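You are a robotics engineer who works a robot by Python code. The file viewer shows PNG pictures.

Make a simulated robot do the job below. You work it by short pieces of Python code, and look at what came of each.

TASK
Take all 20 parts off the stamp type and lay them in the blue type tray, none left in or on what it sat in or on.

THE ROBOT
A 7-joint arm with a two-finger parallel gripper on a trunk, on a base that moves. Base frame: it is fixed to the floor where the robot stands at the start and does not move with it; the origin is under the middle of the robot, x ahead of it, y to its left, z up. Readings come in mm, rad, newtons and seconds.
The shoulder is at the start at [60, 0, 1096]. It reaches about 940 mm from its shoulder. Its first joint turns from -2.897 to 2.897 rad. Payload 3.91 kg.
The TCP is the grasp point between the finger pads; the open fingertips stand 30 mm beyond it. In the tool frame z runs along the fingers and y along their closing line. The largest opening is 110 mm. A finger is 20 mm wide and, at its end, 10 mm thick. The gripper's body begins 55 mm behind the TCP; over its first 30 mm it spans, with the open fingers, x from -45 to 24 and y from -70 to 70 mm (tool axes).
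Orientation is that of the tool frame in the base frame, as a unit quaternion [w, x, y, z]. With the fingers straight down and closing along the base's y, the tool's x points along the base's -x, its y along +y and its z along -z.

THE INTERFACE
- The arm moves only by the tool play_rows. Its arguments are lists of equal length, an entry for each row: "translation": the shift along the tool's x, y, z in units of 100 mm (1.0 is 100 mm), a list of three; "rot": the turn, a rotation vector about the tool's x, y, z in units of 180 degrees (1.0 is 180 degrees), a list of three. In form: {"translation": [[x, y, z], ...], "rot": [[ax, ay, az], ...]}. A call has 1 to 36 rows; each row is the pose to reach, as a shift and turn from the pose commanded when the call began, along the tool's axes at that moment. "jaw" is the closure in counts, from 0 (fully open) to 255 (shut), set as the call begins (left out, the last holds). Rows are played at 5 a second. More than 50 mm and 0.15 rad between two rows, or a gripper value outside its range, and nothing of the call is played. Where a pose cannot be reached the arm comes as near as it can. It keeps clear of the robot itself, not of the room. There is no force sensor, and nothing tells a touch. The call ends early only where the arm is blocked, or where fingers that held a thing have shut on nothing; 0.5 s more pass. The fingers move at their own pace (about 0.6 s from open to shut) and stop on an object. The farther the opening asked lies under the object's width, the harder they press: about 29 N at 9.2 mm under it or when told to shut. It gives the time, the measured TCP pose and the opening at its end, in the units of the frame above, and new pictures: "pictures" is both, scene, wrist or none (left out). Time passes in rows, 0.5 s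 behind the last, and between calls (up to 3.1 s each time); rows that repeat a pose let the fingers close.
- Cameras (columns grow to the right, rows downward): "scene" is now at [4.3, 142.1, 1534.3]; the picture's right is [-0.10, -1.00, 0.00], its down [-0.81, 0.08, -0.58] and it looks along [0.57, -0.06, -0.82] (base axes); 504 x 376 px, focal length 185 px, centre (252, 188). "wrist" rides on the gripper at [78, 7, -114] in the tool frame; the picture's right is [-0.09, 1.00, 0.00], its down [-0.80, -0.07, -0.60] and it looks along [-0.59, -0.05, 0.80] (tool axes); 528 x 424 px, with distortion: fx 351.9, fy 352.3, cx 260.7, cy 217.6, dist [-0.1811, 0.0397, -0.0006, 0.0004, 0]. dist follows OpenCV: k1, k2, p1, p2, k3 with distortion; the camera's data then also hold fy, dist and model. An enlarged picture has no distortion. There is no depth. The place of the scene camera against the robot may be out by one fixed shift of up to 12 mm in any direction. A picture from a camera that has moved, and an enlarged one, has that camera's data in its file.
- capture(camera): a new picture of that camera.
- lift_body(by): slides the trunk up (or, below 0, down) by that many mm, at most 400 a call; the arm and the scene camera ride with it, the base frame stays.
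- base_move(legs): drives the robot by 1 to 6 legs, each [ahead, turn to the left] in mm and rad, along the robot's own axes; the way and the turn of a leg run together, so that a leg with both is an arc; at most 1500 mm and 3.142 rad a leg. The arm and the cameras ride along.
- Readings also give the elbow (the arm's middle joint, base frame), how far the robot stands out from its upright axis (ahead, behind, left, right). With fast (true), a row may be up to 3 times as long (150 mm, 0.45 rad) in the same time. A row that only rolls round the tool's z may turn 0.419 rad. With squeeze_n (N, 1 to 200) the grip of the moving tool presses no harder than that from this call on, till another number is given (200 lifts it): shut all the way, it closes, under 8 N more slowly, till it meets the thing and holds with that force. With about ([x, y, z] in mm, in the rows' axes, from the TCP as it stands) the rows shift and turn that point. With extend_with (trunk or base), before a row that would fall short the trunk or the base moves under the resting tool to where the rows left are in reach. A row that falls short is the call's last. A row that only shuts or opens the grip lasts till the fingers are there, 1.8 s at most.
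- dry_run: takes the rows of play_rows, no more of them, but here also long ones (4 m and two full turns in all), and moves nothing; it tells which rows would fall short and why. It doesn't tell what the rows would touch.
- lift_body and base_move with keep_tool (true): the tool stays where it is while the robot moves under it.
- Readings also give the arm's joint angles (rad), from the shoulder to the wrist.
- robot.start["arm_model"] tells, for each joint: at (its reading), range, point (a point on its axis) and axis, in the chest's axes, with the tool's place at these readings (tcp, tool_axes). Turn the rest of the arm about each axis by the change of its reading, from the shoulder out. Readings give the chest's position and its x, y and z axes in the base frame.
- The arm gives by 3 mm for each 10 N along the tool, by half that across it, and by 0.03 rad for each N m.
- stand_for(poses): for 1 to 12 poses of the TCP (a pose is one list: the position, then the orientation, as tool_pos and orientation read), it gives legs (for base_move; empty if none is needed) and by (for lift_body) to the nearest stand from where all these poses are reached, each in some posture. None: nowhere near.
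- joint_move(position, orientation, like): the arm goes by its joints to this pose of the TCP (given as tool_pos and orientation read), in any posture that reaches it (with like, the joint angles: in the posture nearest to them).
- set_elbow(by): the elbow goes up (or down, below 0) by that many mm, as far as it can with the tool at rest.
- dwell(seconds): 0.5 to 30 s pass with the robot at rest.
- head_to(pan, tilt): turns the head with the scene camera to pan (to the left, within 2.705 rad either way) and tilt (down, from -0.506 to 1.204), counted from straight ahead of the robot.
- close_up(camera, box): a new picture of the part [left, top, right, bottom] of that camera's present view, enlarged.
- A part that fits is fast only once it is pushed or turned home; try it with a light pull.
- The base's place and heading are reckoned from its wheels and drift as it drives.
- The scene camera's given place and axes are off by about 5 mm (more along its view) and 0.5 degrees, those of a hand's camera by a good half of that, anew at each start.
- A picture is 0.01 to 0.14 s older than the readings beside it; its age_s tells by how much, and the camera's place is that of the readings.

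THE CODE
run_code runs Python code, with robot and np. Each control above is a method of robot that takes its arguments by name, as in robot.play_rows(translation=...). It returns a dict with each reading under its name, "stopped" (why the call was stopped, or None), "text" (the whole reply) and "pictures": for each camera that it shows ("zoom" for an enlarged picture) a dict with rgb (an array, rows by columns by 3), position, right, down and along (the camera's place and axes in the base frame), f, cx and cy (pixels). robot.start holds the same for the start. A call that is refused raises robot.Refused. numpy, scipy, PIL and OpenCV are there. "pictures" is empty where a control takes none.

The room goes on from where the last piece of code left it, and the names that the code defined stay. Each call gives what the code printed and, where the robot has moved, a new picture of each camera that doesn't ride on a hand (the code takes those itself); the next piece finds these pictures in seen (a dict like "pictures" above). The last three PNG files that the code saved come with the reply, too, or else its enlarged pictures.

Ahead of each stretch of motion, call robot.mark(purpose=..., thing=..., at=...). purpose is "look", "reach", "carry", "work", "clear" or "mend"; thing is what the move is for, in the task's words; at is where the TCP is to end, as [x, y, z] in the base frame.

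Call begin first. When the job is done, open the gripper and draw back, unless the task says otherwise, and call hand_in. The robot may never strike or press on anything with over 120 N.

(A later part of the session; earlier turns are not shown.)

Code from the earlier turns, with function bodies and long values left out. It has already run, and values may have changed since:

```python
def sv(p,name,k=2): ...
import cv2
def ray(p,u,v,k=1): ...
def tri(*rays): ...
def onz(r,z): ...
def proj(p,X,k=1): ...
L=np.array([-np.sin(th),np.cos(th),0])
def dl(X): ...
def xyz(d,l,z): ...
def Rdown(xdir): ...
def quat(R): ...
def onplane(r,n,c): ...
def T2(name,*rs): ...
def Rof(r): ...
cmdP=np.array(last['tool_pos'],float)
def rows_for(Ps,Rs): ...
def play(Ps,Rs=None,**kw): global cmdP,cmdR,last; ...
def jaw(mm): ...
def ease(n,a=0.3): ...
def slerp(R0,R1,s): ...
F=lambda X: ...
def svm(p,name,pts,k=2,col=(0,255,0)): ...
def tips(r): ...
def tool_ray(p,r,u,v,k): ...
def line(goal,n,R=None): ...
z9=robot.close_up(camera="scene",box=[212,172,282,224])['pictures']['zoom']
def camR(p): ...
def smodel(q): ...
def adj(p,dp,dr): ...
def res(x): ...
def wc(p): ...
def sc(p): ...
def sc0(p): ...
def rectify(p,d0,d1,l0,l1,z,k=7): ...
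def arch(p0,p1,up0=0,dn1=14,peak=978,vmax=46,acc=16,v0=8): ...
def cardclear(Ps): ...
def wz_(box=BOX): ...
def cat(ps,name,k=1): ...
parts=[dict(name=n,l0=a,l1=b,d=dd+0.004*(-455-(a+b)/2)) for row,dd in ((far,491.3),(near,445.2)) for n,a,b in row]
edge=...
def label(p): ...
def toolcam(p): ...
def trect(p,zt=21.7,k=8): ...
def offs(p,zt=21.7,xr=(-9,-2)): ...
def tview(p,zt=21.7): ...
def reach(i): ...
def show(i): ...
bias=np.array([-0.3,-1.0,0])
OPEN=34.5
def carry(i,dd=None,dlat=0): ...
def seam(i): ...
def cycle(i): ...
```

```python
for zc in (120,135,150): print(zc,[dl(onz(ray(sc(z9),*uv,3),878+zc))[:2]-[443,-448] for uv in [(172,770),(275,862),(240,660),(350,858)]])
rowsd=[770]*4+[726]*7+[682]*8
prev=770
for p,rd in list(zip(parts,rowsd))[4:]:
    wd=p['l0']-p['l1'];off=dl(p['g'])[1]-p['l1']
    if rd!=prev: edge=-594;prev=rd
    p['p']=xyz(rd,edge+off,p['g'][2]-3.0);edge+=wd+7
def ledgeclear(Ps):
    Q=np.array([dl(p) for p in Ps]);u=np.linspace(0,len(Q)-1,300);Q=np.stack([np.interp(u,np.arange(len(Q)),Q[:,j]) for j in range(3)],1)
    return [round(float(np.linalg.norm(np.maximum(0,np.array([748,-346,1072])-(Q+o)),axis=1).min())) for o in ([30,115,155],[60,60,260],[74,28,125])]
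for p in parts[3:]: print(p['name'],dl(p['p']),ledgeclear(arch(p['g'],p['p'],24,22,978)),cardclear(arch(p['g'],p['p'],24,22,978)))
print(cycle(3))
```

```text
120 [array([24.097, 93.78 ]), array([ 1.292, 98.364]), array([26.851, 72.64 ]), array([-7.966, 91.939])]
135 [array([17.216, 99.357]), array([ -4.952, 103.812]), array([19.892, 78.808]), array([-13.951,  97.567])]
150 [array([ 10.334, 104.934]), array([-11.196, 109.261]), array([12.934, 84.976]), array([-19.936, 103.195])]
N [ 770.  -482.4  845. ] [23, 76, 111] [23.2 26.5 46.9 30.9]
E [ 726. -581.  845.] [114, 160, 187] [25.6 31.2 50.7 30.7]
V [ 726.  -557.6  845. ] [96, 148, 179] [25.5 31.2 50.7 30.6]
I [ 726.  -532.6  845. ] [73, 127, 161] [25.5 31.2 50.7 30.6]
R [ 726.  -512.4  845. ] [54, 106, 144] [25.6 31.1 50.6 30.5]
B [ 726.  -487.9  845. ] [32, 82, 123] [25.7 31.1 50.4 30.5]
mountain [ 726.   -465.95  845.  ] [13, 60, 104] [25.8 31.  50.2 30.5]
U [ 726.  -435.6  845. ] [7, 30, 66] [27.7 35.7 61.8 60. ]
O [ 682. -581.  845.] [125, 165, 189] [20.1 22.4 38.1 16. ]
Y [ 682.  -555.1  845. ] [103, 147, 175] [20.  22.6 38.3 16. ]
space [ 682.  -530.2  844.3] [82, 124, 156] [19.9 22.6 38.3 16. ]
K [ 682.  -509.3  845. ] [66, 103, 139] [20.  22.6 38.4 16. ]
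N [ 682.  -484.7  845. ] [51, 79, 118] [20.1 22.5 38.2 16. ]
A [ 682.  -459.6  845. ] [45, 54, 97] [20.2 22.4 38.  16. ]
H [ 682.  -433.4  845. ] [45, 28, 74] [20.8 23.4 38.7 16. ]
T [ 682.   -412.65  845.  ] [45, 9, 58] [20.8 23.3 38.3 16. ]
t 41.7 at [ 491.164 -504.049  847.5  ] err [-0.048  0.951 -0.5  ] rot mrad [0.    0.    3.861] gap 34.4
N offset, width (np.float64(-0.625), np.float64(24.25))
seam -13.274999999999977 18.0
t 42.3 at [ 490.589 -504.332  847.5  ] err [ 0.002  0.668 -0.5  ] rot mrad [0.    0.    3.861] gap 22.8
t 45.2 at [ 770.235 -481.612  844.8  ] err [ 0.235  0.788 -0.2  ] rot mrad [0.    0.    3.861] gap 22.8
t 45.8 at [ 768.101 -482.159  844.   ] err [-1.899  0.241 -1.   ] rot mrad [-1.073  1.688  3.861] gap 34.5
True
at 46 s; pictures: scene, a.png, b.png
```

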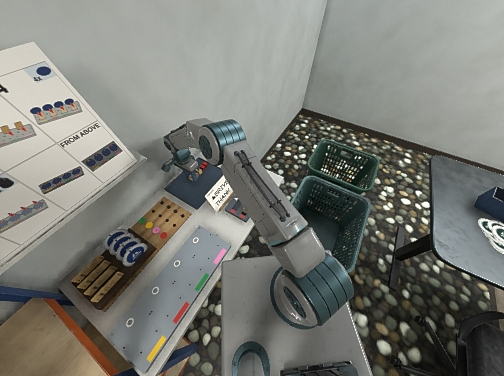

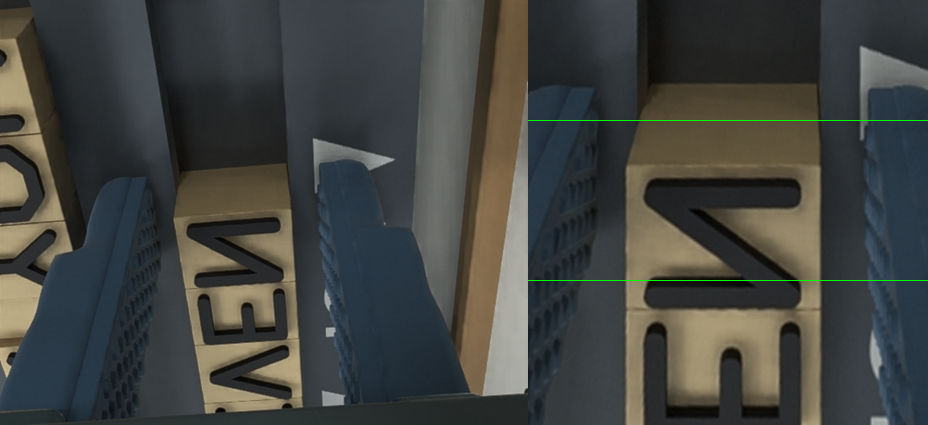

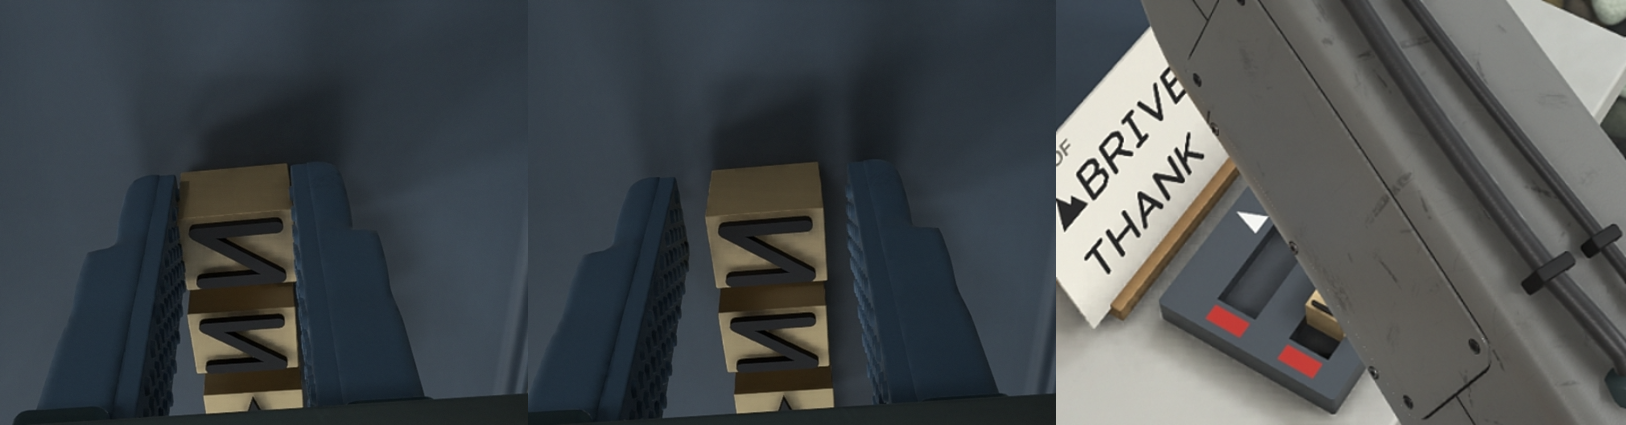

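```python
def arch(p0,p1,up0=0,dn1=14,peak=978,vmax=46,acc=16,v0=8):
    p0=np.array(p0,float);p1=np.array(p1,float)
    def sh_(p):
        d,l,_=dl(p)
        return np.zeros(3) if d<640 else L*min(0,(-505-l)*(1.3 if d>700 else 0.4))
    if sh_(p1).any(): dn1+=4
    if sh_(p0).any(): up0+=4
    a=p0+[0,0,up0];b=p1+[0,0,dn1];zc=(peak-(a[2]+b[2])/8)/0.75
    t=np.linspace(0,1,400)[:,None]
    c=(1-t)**3*a+3*(1-t)**2*t*(np.r_[a[:2],zc]+sh_(a))+3*(1-t)*t*t*(np.r_[b[:2],zc]+sh_(b))+t**3*b
    c=np.vstack([p0,c,p1]);s=np.r_[0,np.cumsum(np.linalg.norm(np.diff(c,axis=0),axis=1))]
    n=3
    while True:
        i=np.arange(n);st=np.minimum(vmax,np.minimum(v0+acc*i,5+0.8*acc*(n-1-i)))
        if st.sum()>=s[-1]:break
        n+=1
    ss=np.cumsum(st)*s[-1]/st.sum()
    return [np.array([np.interp(x,s,c[:,j]) for j in range(3)]) for x in ss]
for i,p in list(enumerate(parts))[4:]:
    print(p['name'],ledgeclear(arch(p['g'],p['p'],24,22,978)),ledgeclear(arch(parts[i-1]['p'],p['g'],12,18,968)))
print(cycle(4))
```

```text
E [114, 160, 187] [33, 76, 124]
V [96, 148, 179] [117, 166, 195]
I [73, 127, 161] [97, 151, 182]
R [54, 106, 144] [74, 127, 164]
B [36, 82, 128] [56, 106, 147]
mountain [23, 60, 114] [40, 82, 132]
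U [5, 30, 92] [22, 60, 112]
O [125, 165, 189] [10, 30, 97]
Y [103, 147, 175] [126, 168, 194]
space [82, 124, 156] [104, 148, 178]
K [66, 103, 139] [85, 124, 159]
N [51, 79, 120] [70, 103, 142]
A [44, 54, 101] [55, 79, 123]
H [44, 28, 81] [48, 54, 104]
T [44, 9, 66] [47, 28, 85]
t 48.9 at [ 491.182 -520.512  847.8  ] err [-0.099  0.888 -0.2  ] rot mrad [0.    0.    3.861] gap 34.5
E offset, width (np.float64(0.3125), np.float64(24.125))
seam -13.524999999999977 47.25
t 49.4 at [ 491.273 -520.554  847.4  ] err [-0.321  0.846 -0.6  ] rot mrad [0.    0.    3.861] gap 22.7
t 52.4 at [ 726.093 -580.087  845.1  ] err [0.093 0.913 0.1  ] rot mrad [0.    0.    3.861] gap 22.7
t 52.9 at [ 725.627 -581.083  845.   ] err [-0.373 -0.083  0.   ] rot mrad [0.    0.    3.861] gap 34.9
True
at 53 s; pictures: scene, a.png, b.png
```

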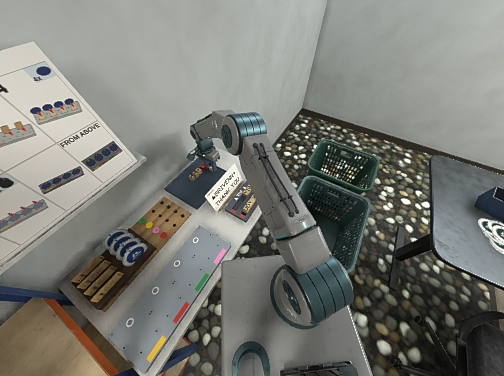

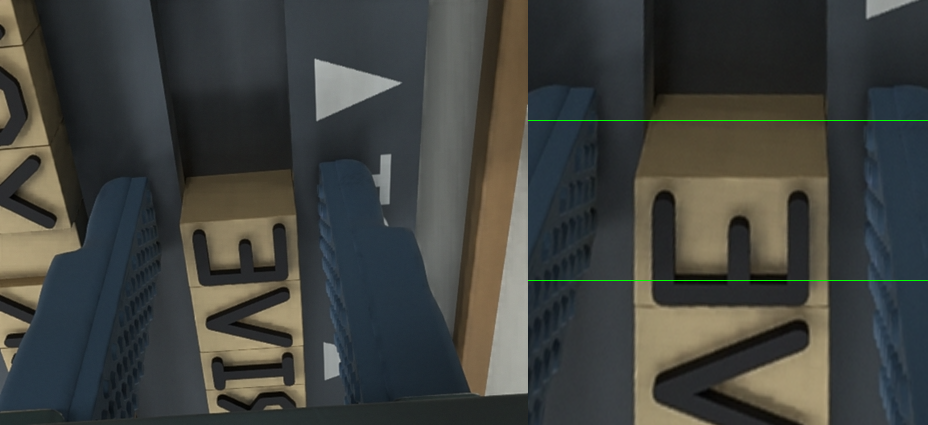

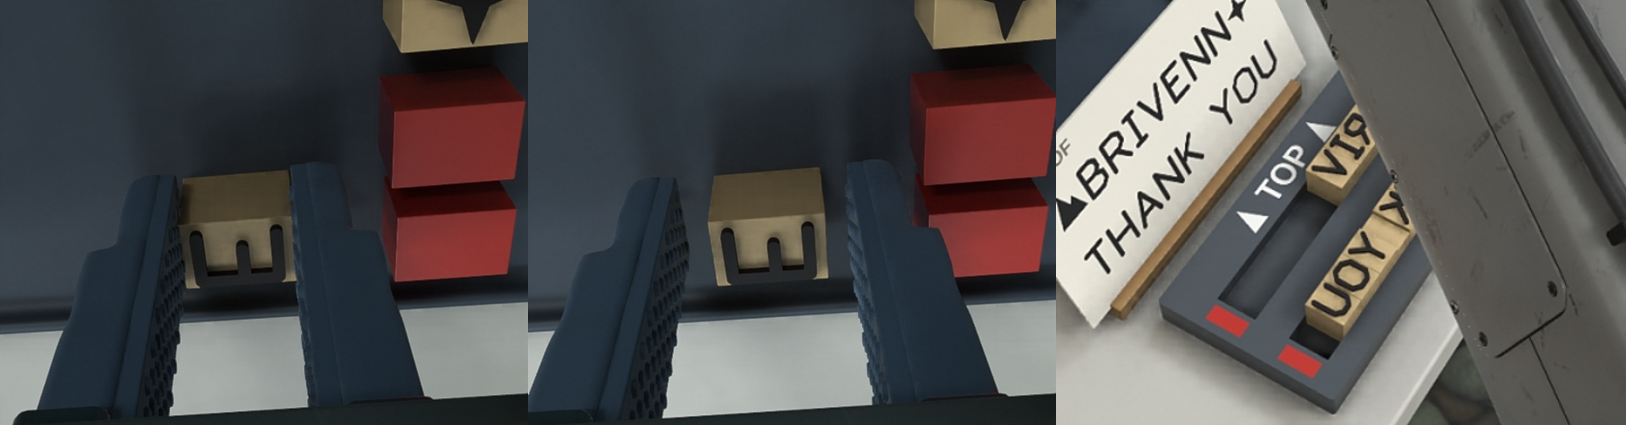

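```python
for p in parts[5:11]: p['p']=p['p']+xyz(-1.5,0,0)
print(cycle(5))
```

```text
t 55.6 at [ 491.19  -540.061  847.1  ] err [-0.161  0.039 -0.9  ] rot mrad [0.    0.    3.861] gap 34.9
V offset, width (np.float64(0.125), np.float64(24.25))
seam -13.075000000000045 40.0
t 56.2 at [ 491.688 -538.527  848.6  ] err [0.212 1.573 0.6  ] rot mrad [0.    0.    3.861] gap 22.8
t 59.1 at [ 726.056 -555.885  845.3  ] err [1.556 1.715 0.3  ] rot mrad [0.    0.    3.861] gap 22.8
t 59.6 at [ 725.094 -556.76   843.6  ] err [ 0.594  0.84  -1.4  ] rot mrad [-0.615 -2.761  3.861] gap 34.7
True
at 60 s; pictures: scene, a.png, b.png
```

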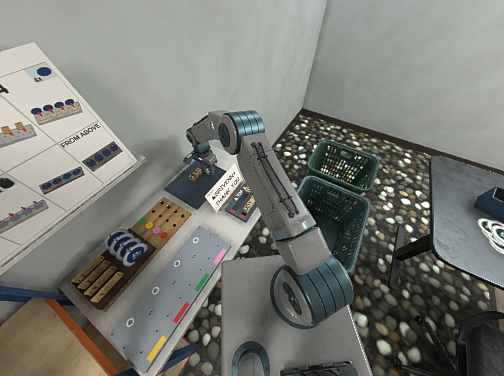

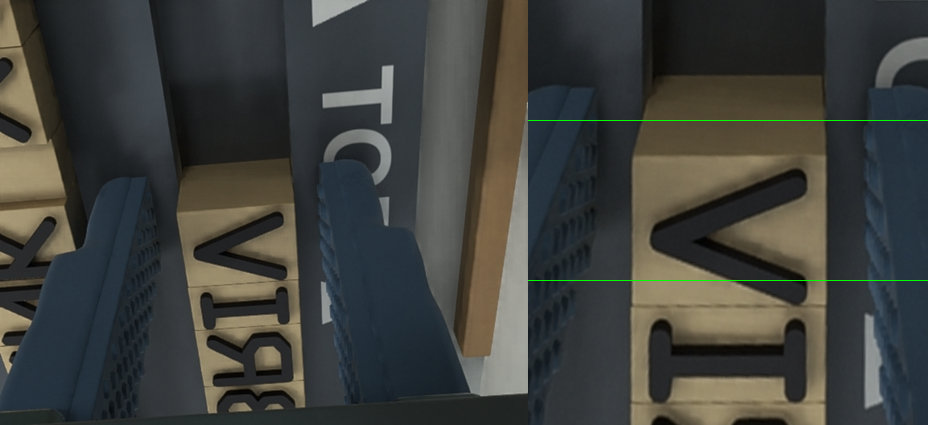

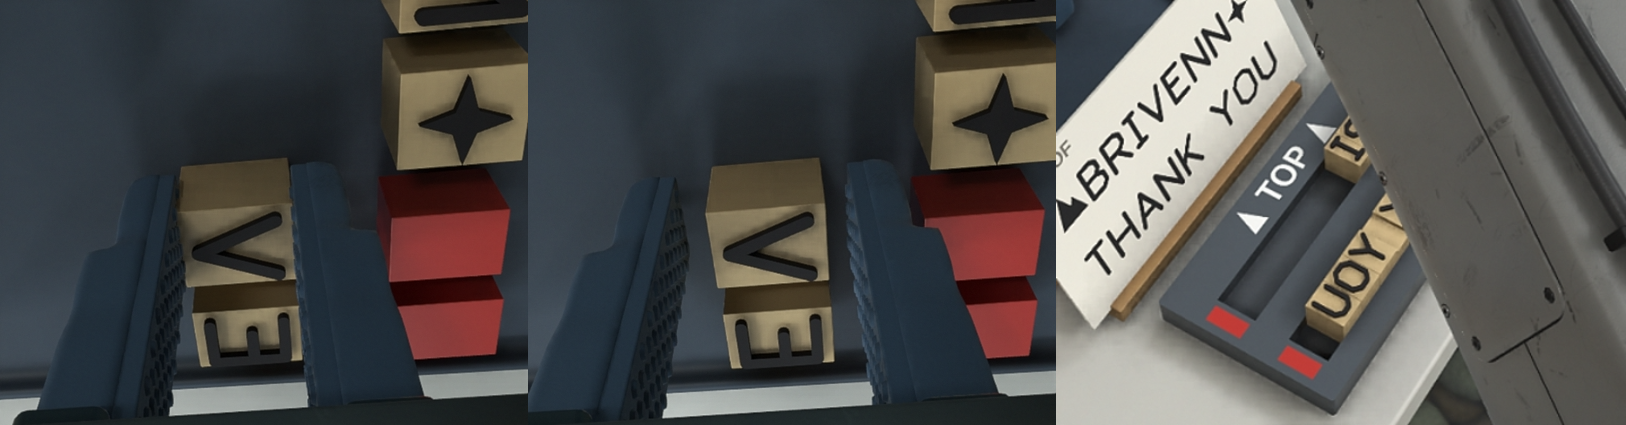

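```python
print(cycle(6))
```

```text
t 62.2 at [ 489.018 -554.835  848.5  ] err [-2.395 -1.535  0.5  ] rot mrad [0.    0.    3.861] gap 34.7
I offset, width (np.float64(1.4375), np.float64(24.375))
seam -11.125 53.75
t 62.8 at [ 490.976 -554.427  847.   ] err [-1.875 -1.127 -1.   ] rot mrad [-4.448 -0.458  3.861] gap 23.1
t 65.7 at [ 724.335 -530.564  844.4  ] err [-0.165  2.036 -0.6  ] rot mrad [-2.761  0.615  3.861] gap 23.1
t 66.2 at [ 724.057 -530.213  844.   ] err [-0.443  2.387 -1.   ] rot mrad [-2.761  0.615  3.861] gap 34.5
True
at 66 s; pictures: scene, a.png, b.png
```

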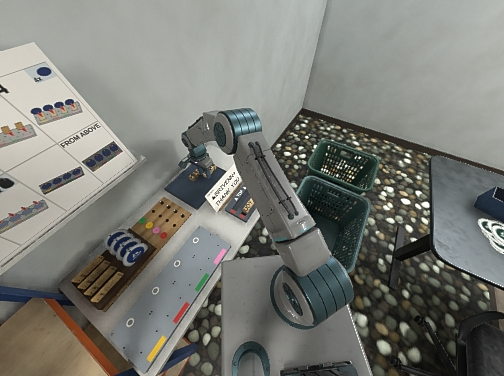

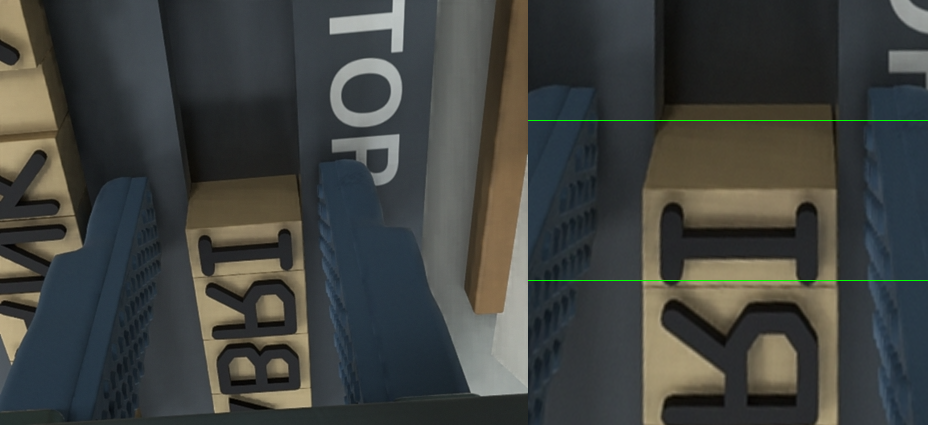

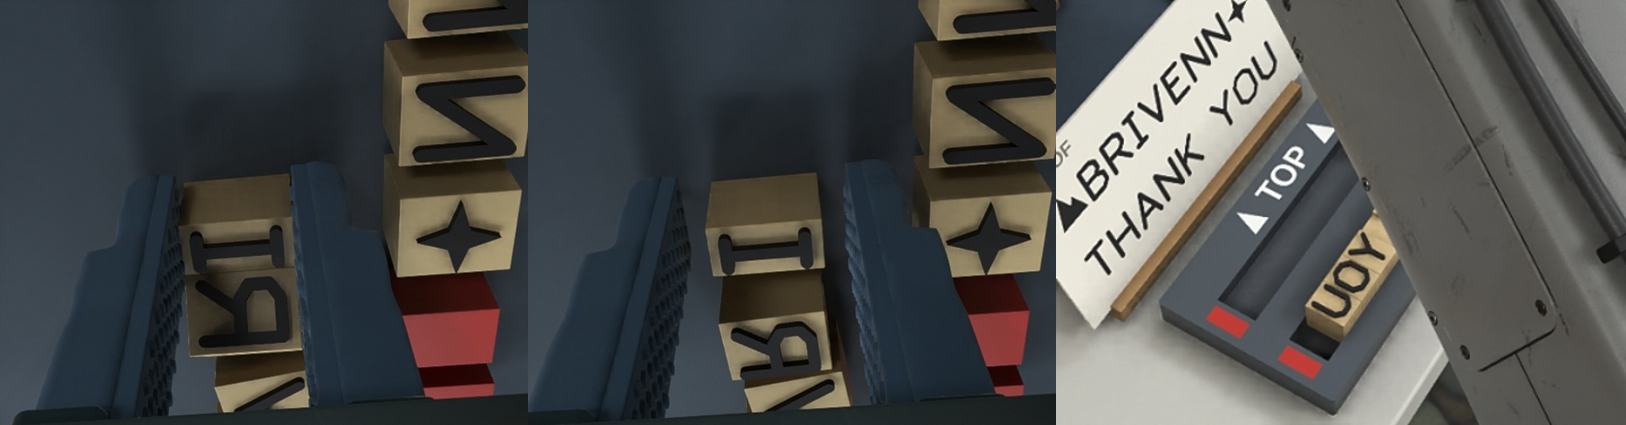

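```python
q=wz_([190,130,350,290]);sv(q,'a.png',2)
s=sc(robot.close_up(camera="scene",box=[172,152,226,192])['pictures']['zoom']);sv(s,'b.png',2)
```

```text
at 66 s; pictures: a.png, b.png
```

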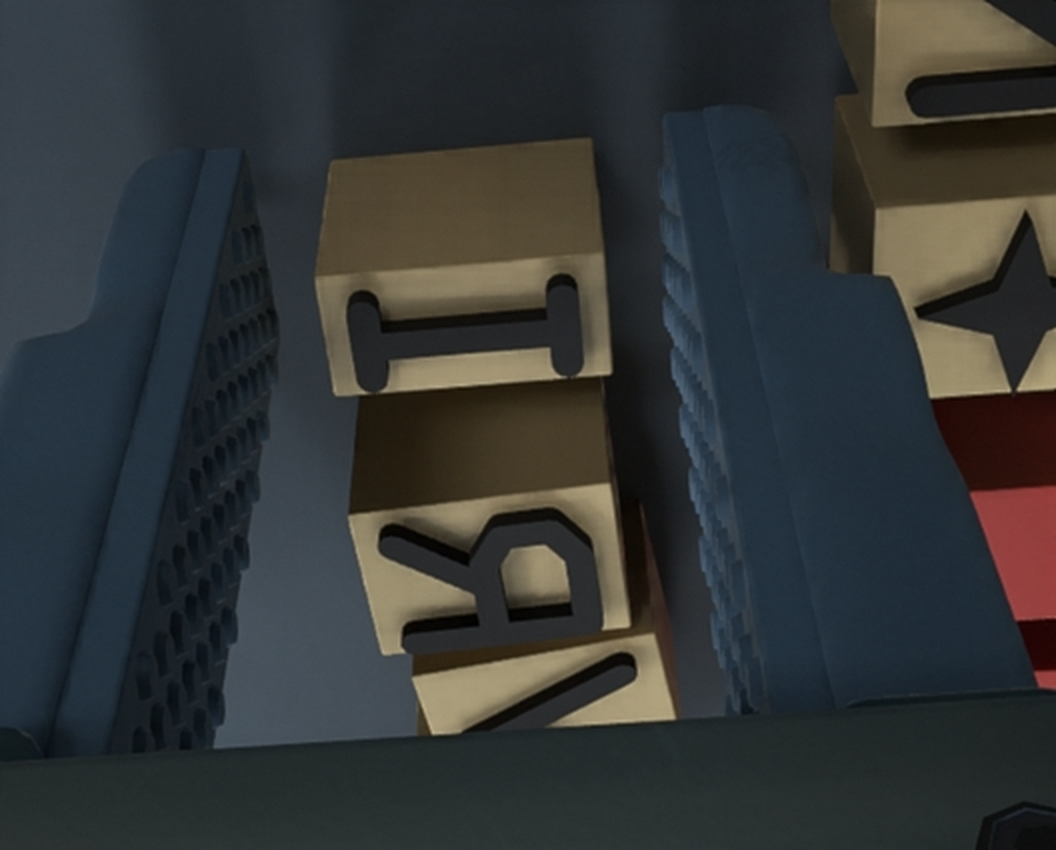

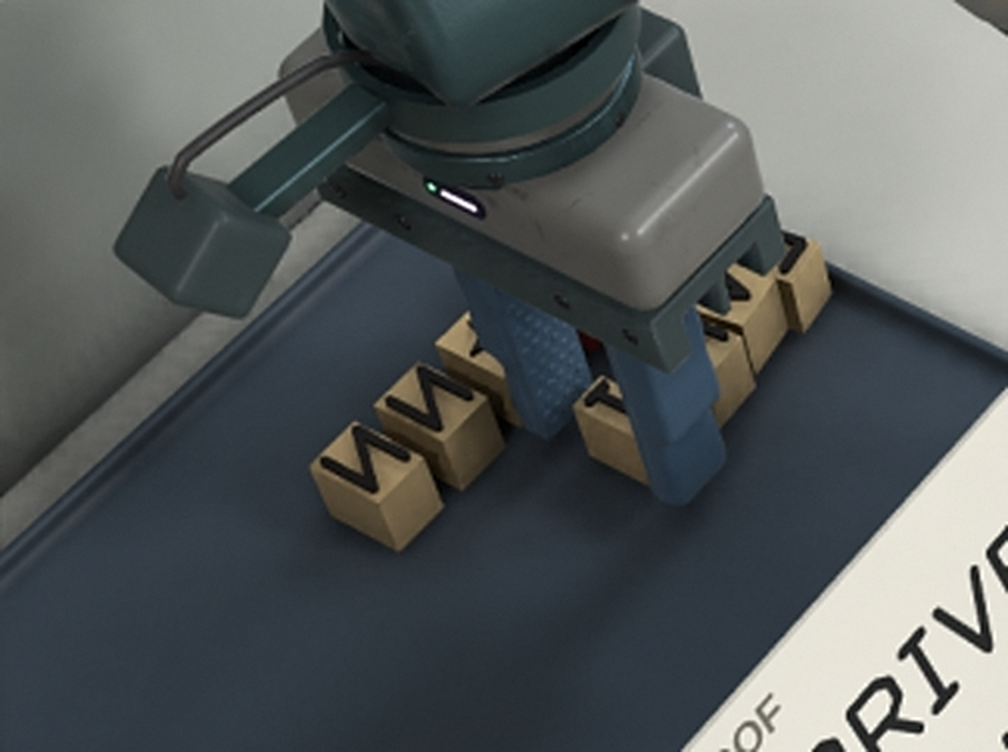

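```python
def edge3(p,a,b,k=2,W=24.1):
    ra,rb=ray(p,*a,k),ray(p,*b,k);z0=820;w0=np.linalg.norm(onz(ra,z0)-onz(rb,z0));z=ra[0][2]-(ra[0][2]-z0)*W/w0
    return dl(onz(ra,z)),dl(onz(rb,z))
for n,a,b in [('I bot',(331,160),(591,139)),('I top',(316,273),(605,252)),('I back',(337,395),(612,372)),('R top',(349,515),(613,482)),('R back',(383,655),(631,626)),('V top',(413,676),(659,632))]: print(n,*edge3(q,a,b))
for i,p in enumerate(parts):
    if i>7 and p['l1']>-615:
        off=13.5 if p['name']=='space' else 14.0
        dlt=p['l1']+off-dl(p['g'])[1];p['g']=p['g']+L*dlt;p['p']=p['p']+L*dlt
for p in parts[8:11]: p['p']=p['p']+xyz(0,-22,0)
def extra(pic,i):
    im,xs,ys=trect(pic);return im
def cycle(i):
    r=reach(i);p=parts[i];s,q=seam(i);print('seam',s,q)
    if r['stopped'] or abs(r['tool_pos'][2]-cmdP[2])>2.6 or abs(p['off'][0])>3.5 or not 23<p['off'][1]<25.5 or q<12 or (s>-12.4 and p['l1']>-615) or s+(p['l0']-p['l1'])<-2.5:
        print('CHECK before closing');return False
    return carry(i)
r=reach(8);print(seam(8))
s=sc(robot.close_up(camera="scene",box=[172,152,226,192])['pictures']['zoom']);sv(s,'b.png',2)
```

```text
I bot [ 709.861 -528.2    801.706] [ 733.961 -528.094  801.706]
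I top [ 710.062 -528.046  822.602] [ 734.162 -528.065  822.602]
I back [ 710.142 -540.6    822.279] [ 734.239 -540.202  822.279]
R top [ 709.744 -552.682  823.873] [ 733.781 -550.932  823.873]
R back [ 710.739 -570.441  823.285] [ 734.776 -568.701  823.285]
V top [ 713.529 -572.081  824.74 ] [ 737.344 -568.386  824.74 ]
t 68.9 at [ 492.133 -585.668  849.   ] err [0.589 1.032 1.   ] rot mrad [-2.761  0.615  3.861] gap 34.5
B offset, width (np.float64(-1.0625), np.float64(24.125))
(np.float64(-13.975000000000023), np.float64(42.75))
at 69 s; pictures: scene, a.png, b.png
```

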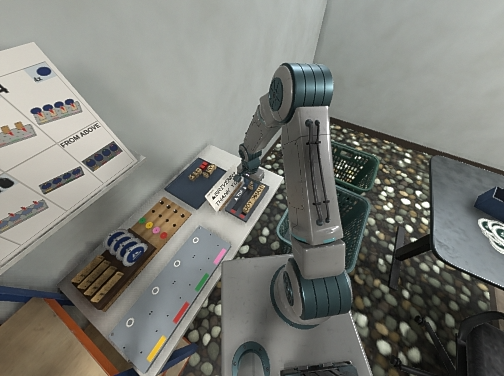

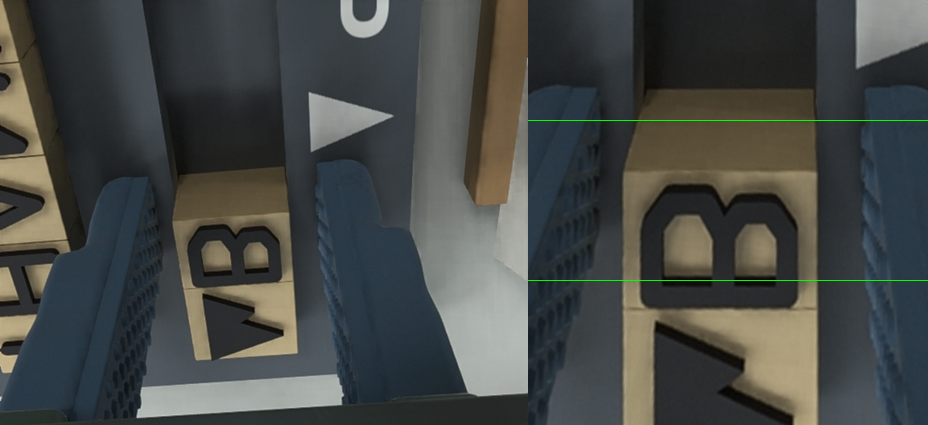

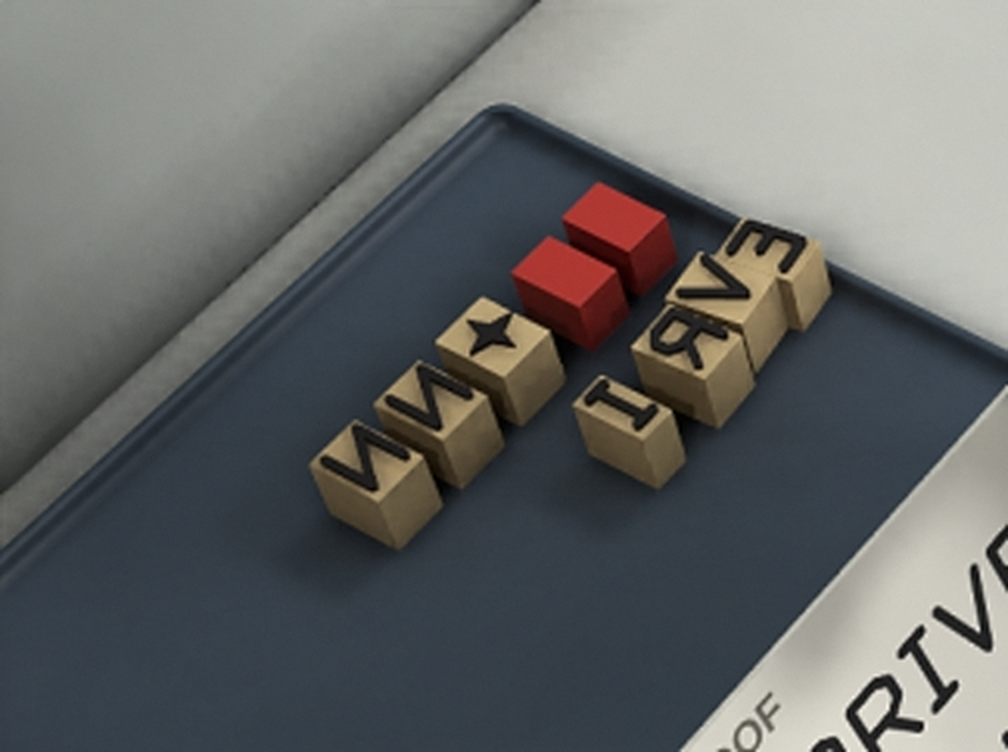

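```python
print('E',[dl(onz(ray(s,*uv,2),823)) for uv in [(744,216),(815,238),(792,275)]])
for p in parts[8:11]: p['p']=p['p']+xyz(0,0.5,0)
print(carry(8))
```

```text
E [array([ 741.019, -606.293,  823.   ]), array([ 719.074, -610.028,  823.   ]), array([ 716.061, -595.911,  823.   ])]
t 69.4 at [ 491.988 -585.269  848.   ] err [1.507 1.431 0.   ] rot mrad [-6.136 -1.531  3.861] gap 23.1
t 72.3 at [ 724.465 -507.656  844.6  ] err [-0.035  0.744 -0.4  ] rot mrad [-3.375 -2.146  3.861] gap 22.8
t 72.9 at [ 724.694 -507.874  844.3  ] err [ 0.194  0.526 -0.7  ] rot mrad [-3.375 -2.146  3.861] gap 34.7
True
at 73 s; pictures: scene, b.png
```

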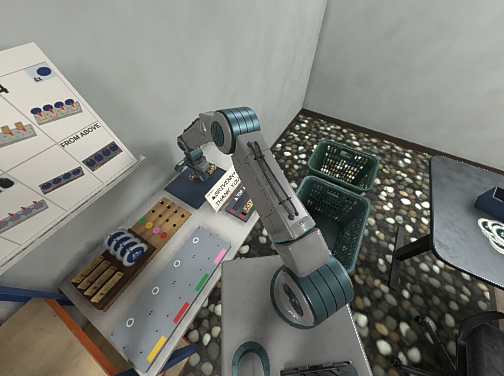

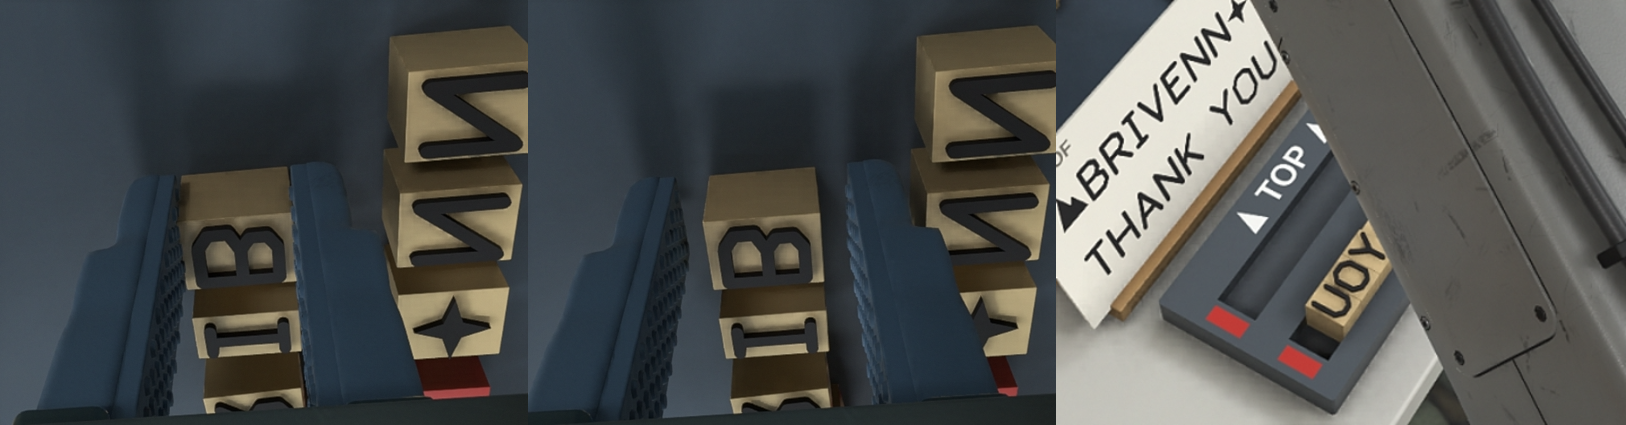

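```python
print(cycle(9))
for i in (10,): print(dl(parts[i]['p']),ledgeclear(arch(parts[i]['g'],parts[i]['p'],24,22,978)),ledgeclear(arch(parts[i]['p'],parts[i+1]['g'],12,18,968)))
```

```text
t 75.6 at [ 489.663 -609.799  848.8  ] err [-1.957  1.251  0.8  ] rot mrad [-3.375 -2.146  3.861] gap 34.7
mountain offset, width (np.float64(1.25), np.float64(24.25))
seam -10.074999999999932 52.0
t 76.2 at [ 491.794 -610.908  848.3  ] err [-1.076  0.142  0.3  ] rot mrad [-3.833  2.302  3.861] gap 22.7
t 79.1 at [ 724.719 -486.132  845.9  ] err [0.219 1.318 0.9  ] rot mrad [-2.761  0.615  3.861] gap 22.7
t 79.7 at [ 724.816 -486.397  845.6  ] err [0.316 1.053 0.6  ] rot mrad [-2.761  0.615  3.861] gap 34.8
True
[ 724.5 -456.1  845. ] [13, 50, 104] [18, 50, 109]
at 80 s; pictures: scene, a.png, b.png
```

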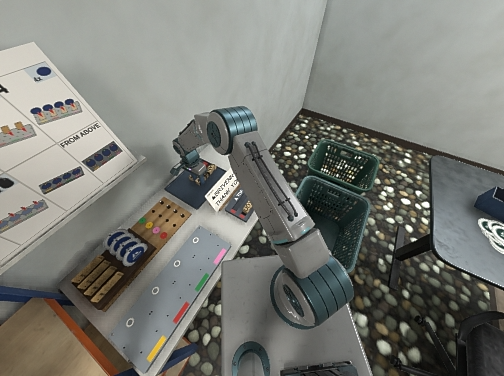

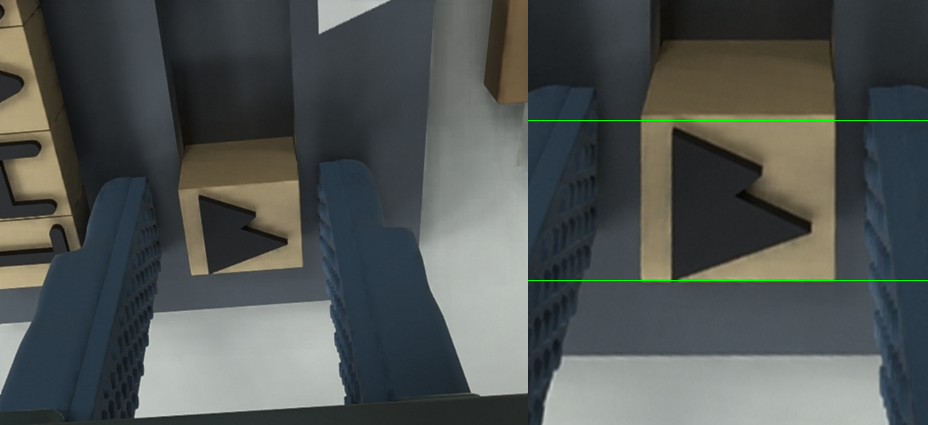

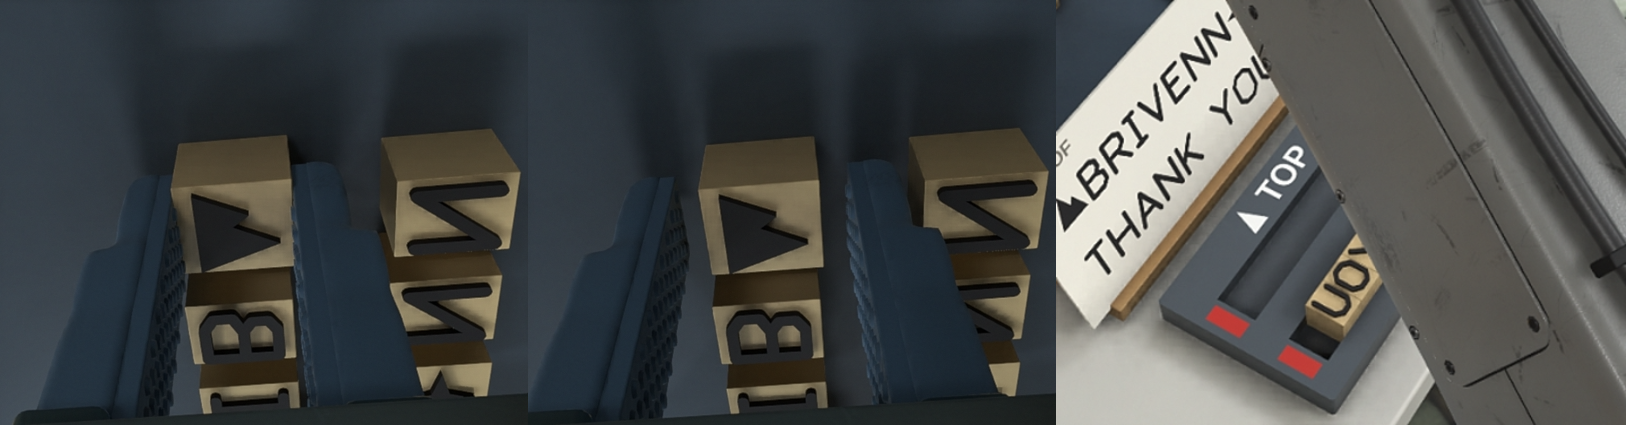

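```python
print(cycle(10))
```

```text
t 82.6 at [ 443.439 -465.902  847.2  ] err [-1.524  0.798 -0.8  ] rot mrad [-2.761  0.615  3.861] gap 34.8
U offset, width (np.float64(1.375), np.float64(24.25))
seam -14.5 31.0
t 83.3 at [ 443.227 -466.355  848.5  ] err [-3.111  0.345  0.5  ] rot mrad [0.    0.    5.552] gap 23.2
t 86.4 at [ 724.426 -455.405  845.   ] err [-0.074  0.695  0.   ] rot mrad [0.    0.    5.552] gap 23.2
t 86.9 at [ 723.815 -456.003  843.9  ] err [-0.685  0.097 -1.1  ] rot mrad [0.    0.    5.552] gap 35.1
True
at 87 s; pictures: scene, a.png, b.png
```

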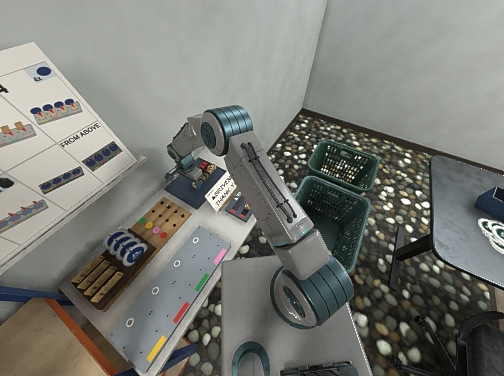

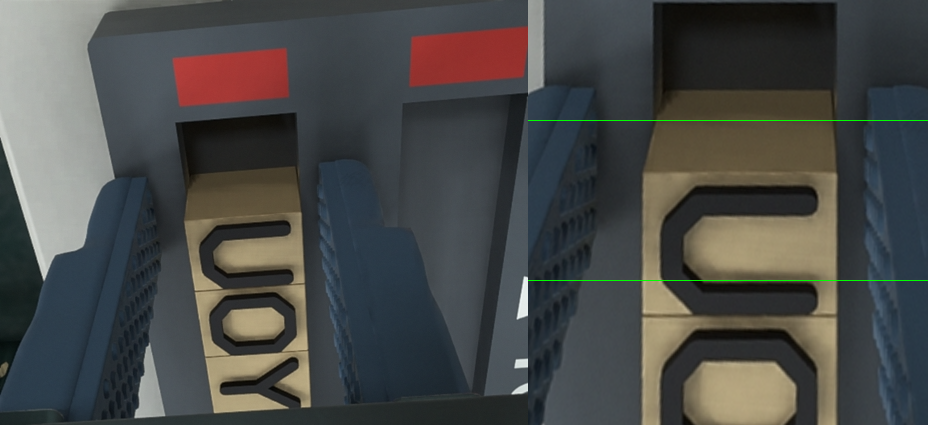

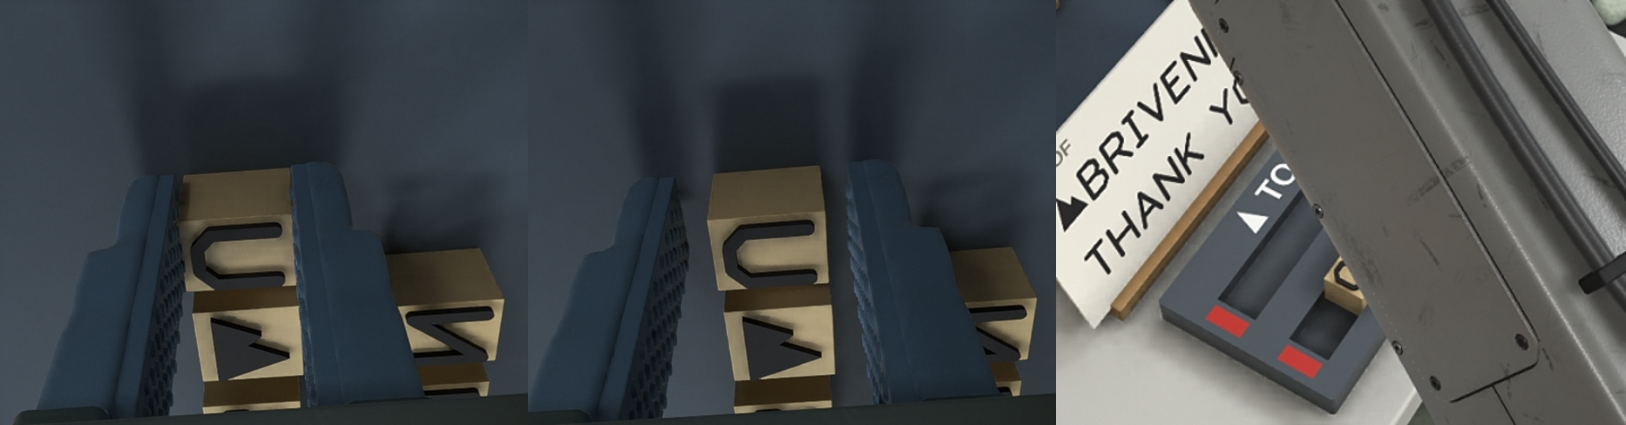

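```python
bias=np.array([0.2,-1.0,0])
edge=-594
for p in parts[11:]:
    wd=p['l0']-p['l1'];off=dl(p['g'])[1]-p['l1'];p['p']=xyz(679.3,edge+off,p['g'][2]-3.0);edge+=wd+6.3
print([round(dl(p['p'])[1]) for p in parts[11:]])
print(cycle(11))
s=sc(robot.close_up(camera="scene",box=[170,130,260,197])['pictures']['zoom']);sv(s,'c.png',2)
```

```text
[-580, -555, -530, -510, -487, -462, -437, -418]
t 89.8 at [ 446.678 -485.861  848.1  ] err [ 1.142 -0.261  0.1  ] rot mrad [-1.688 -1.073  3.861] gap 34.7
O offset, width (np.float64(-2.125), np.float64(24.0))
seam -14.150000000000034 32.0
t 90.4 at [ 445.309 -484.778  847.2  ] err [ 1.897  0.822 -0.8  ] rot mrad [-1.073  1.688  3.861] gap 23.1
t 93.5 at [ 678.248 -579.208  843.5  ] err [-1.052  0.792 -1.5  ] rot mrad [ 1.073 -1.688  3.861] gap 23.4
t 94.0 at [ 679.493 -578.908  845.1  ] err [0.193 1.092 0.1  ] rot mrad [ 1.073 -1.688  3.861] gap 34.9
True
at 94 s; pictures: scene, a.png, b.png, c.png
```

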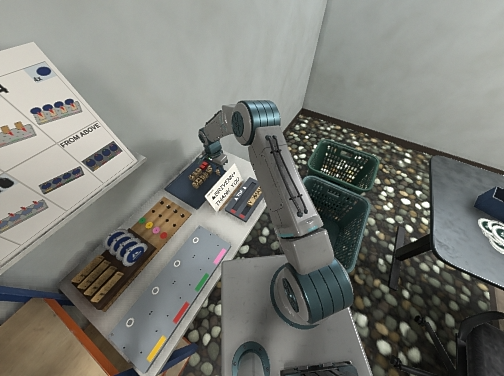

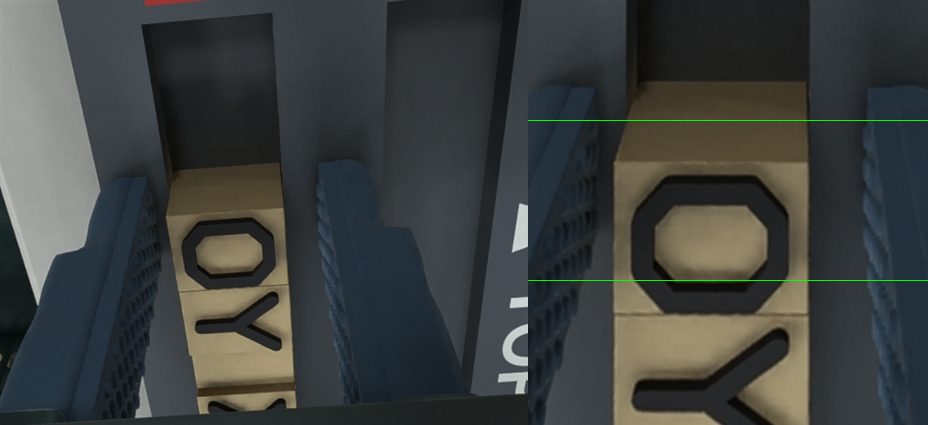

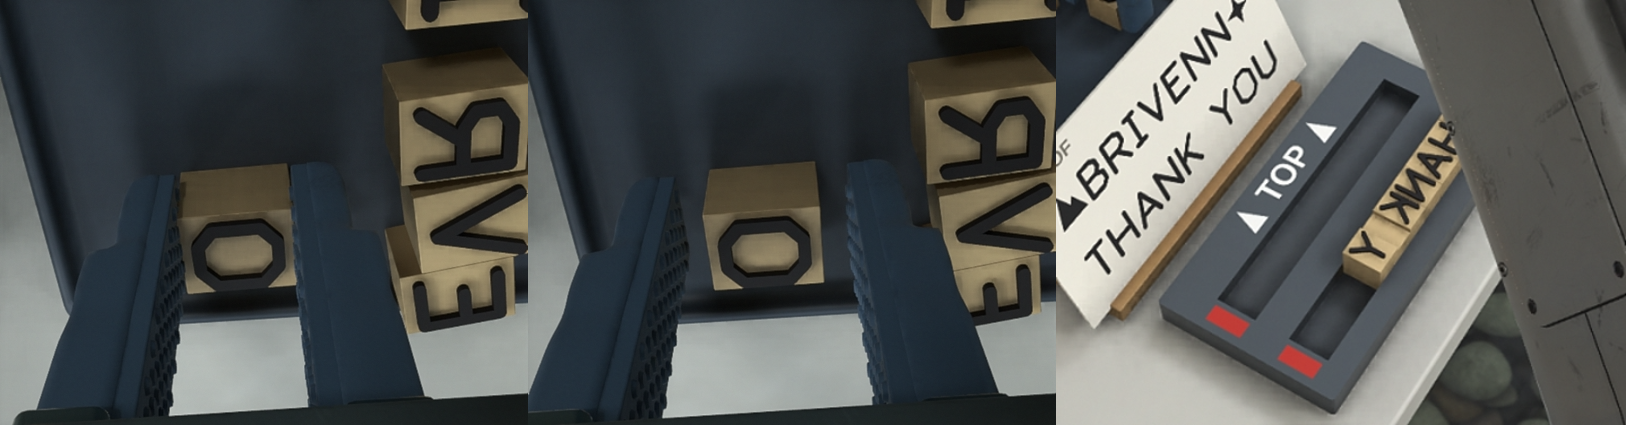

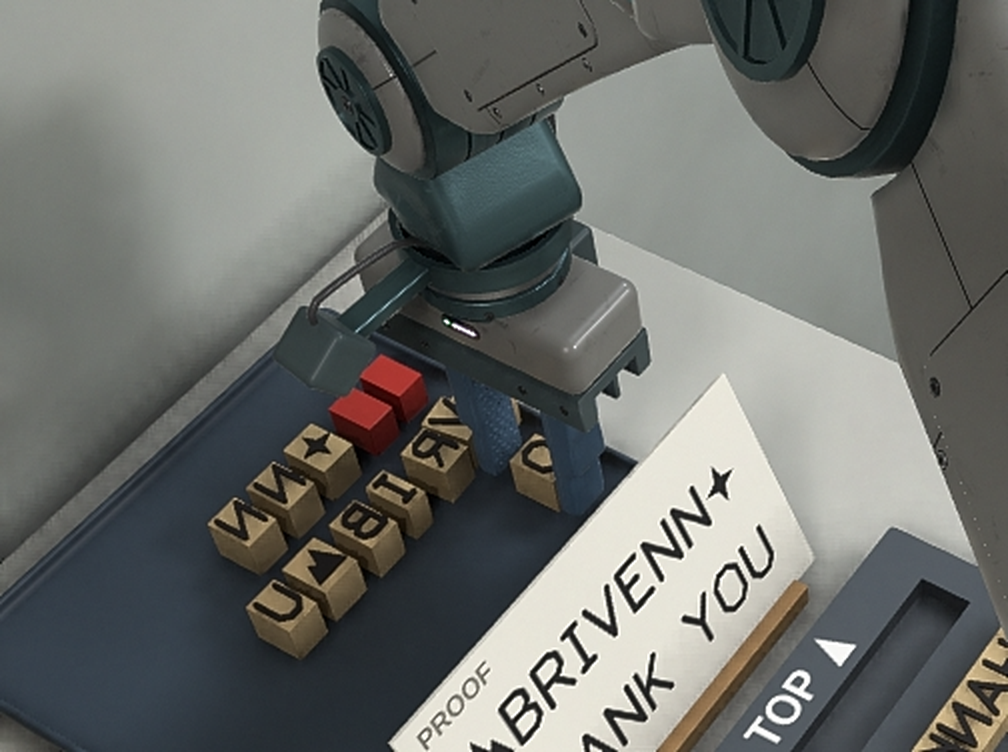

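```python
qe=wz_([310,150,420,250]);sv(qe,'c.png',2)
bias=np.array([-0.3,-1.0,0])
print(cycle(12))
```

```text
Traceback (most recent call last):
  File "code41", line 4, in <module>
    print(cycle(12))
          ~~~~~^^^^
  File "code36", line 14, in cycle
    r=reach(i);p=parts[i];s,q=seam(i);print('seam',s,q)
  File "code28", line 4, in reach
    p=parts[i];g=p['g']+xyz(*bias);Ps=arch(cmdP,g,up0=12,dn1=18,peak=968,v0=12);cc=cardclear([cmdP]+Ps);assert cc[1:].min()>15,cc
                                                                                                               ^^^^^^^^^^^^^^^
AssertionError: [ 9.7 13.1 29.9 13.3]
at 94 s; pictures: c.png
```

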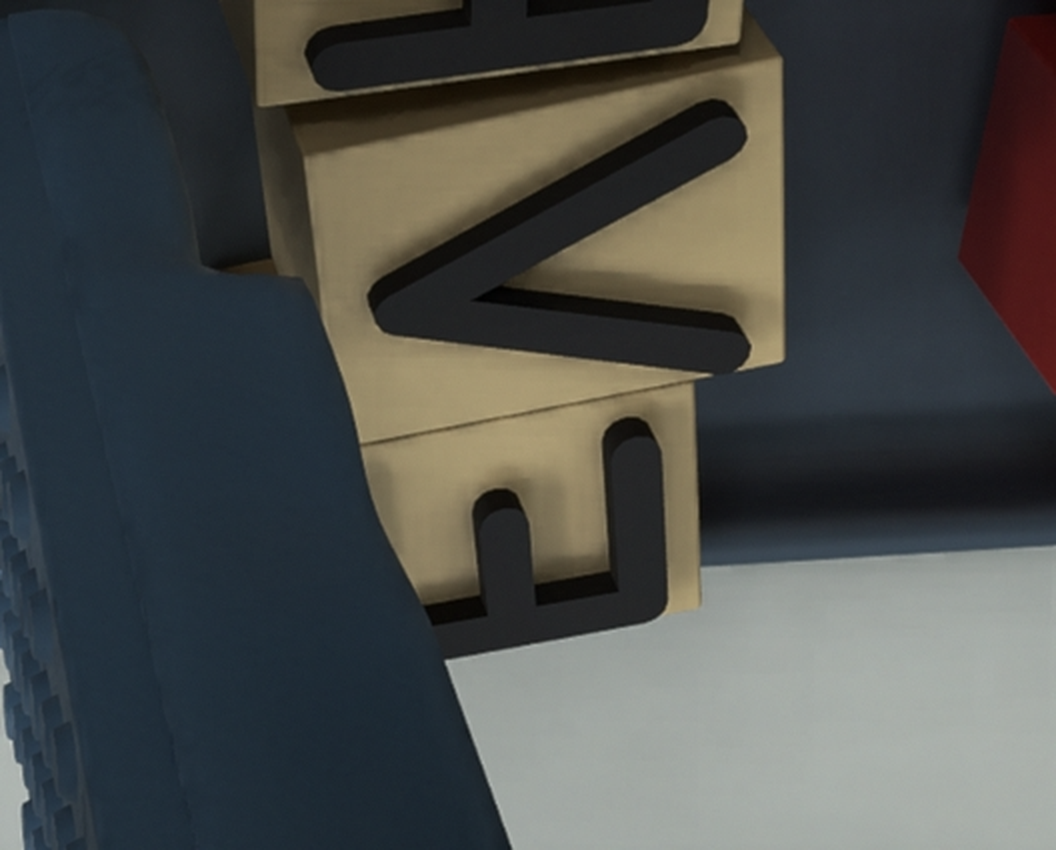

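```python
print('E back',dl(onz(ray(qe,702,606,2),823)),'rim outer',dl(onz(ray(qe,800,560,2),806)))
def reach(i):
    p=parts[i];g=p['g']+xyz(*bias);Ps=arch(cmdP,g,up0=30,dn1=18,peak=978,v0=12);cc=cardclear([cmdP]+Ps);assert cc[1]>20 and cc[3]>12,cc
    robot.mark(purpose="reach",thing=label(p),at=F(g))
    r=play(Ps);show(i);return r
def carry(i,dd=None,dlat=0):
    p=parts[i]
    if dd is None: dd=float(np.clip(p['off'][0],-3,3))
    g=cmdP+xyz(dd,dlat,0)
    Ps=arch(g,p['p'],up0=24,dn1=30,peak=984);cc=cardclear([g]+Ps);assert cc.min()>12,cc
    r=play([g],jaw=255)
    assert 21<r['finger_gap']<25 and not r['stopped']
    robot.mark(purpose="carry",thing=label(p)+", to the blue type tray",at=F(p['p']))
    r=play(Ps);a=wz_([150,80,390,273])
    if r['stopped'] or not 21<r['finger_gap']<25 or r['tool_pos'][2]-cmdP[2]>3.5:
        sv(a,'a.png');print('CHECK');return False
    robot.mark(purpose="clear",thing=label(p)+" in the blue type tray",at=F(p['p']))
    r=play([cmdP],jaw=jaw(OPEN));b=wz_([150,80,390,273])
    s=sc(robot.close_up(camera="scene",box=[212,172,282,224])['pictures']['zoom']);p['after']=s
    cat([a,b,dict(rgb=cv2.resize(s['rgb'],(570,425)))],'b.png');return True
print(cycle(12))
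```

```text
E back [ 739.694 -606.329  823.   ] rim outer [ 752.151 -616.396  806.   ]
t 97.1 at [ 445.463 -503.071  847.4  ] err [ 0.352  1.129 -0.6  ] rot mrad [ 1.073 -1.688  3.861] gap 34.9
Y offset, width (np.float64(0.125), np.float64(24.25))
seam -14.600000000000023 46.900000000000006
t 97.6 at [ 445.687 -503.065  847.4  ] err [ 0.45   1.135 -0.6  ] rot mrad [ 1.073 -1.688  3.861] gap 23.1
t 100.5 at [ 677.766 -553.363  845.8  ] err [-1.534  1.437  0.8  ] rot mrad [-1.688 -1.073  3.861] gap 23.1
t 101.1 at [ 677.831 -554.166  843.1  ] err [-1.469  0.634 -1.9  ] rot mrad [-1.688 -1.073  3.861] gap 34.9
True
at 101 s; pictures: scene, a.png, b.png
```

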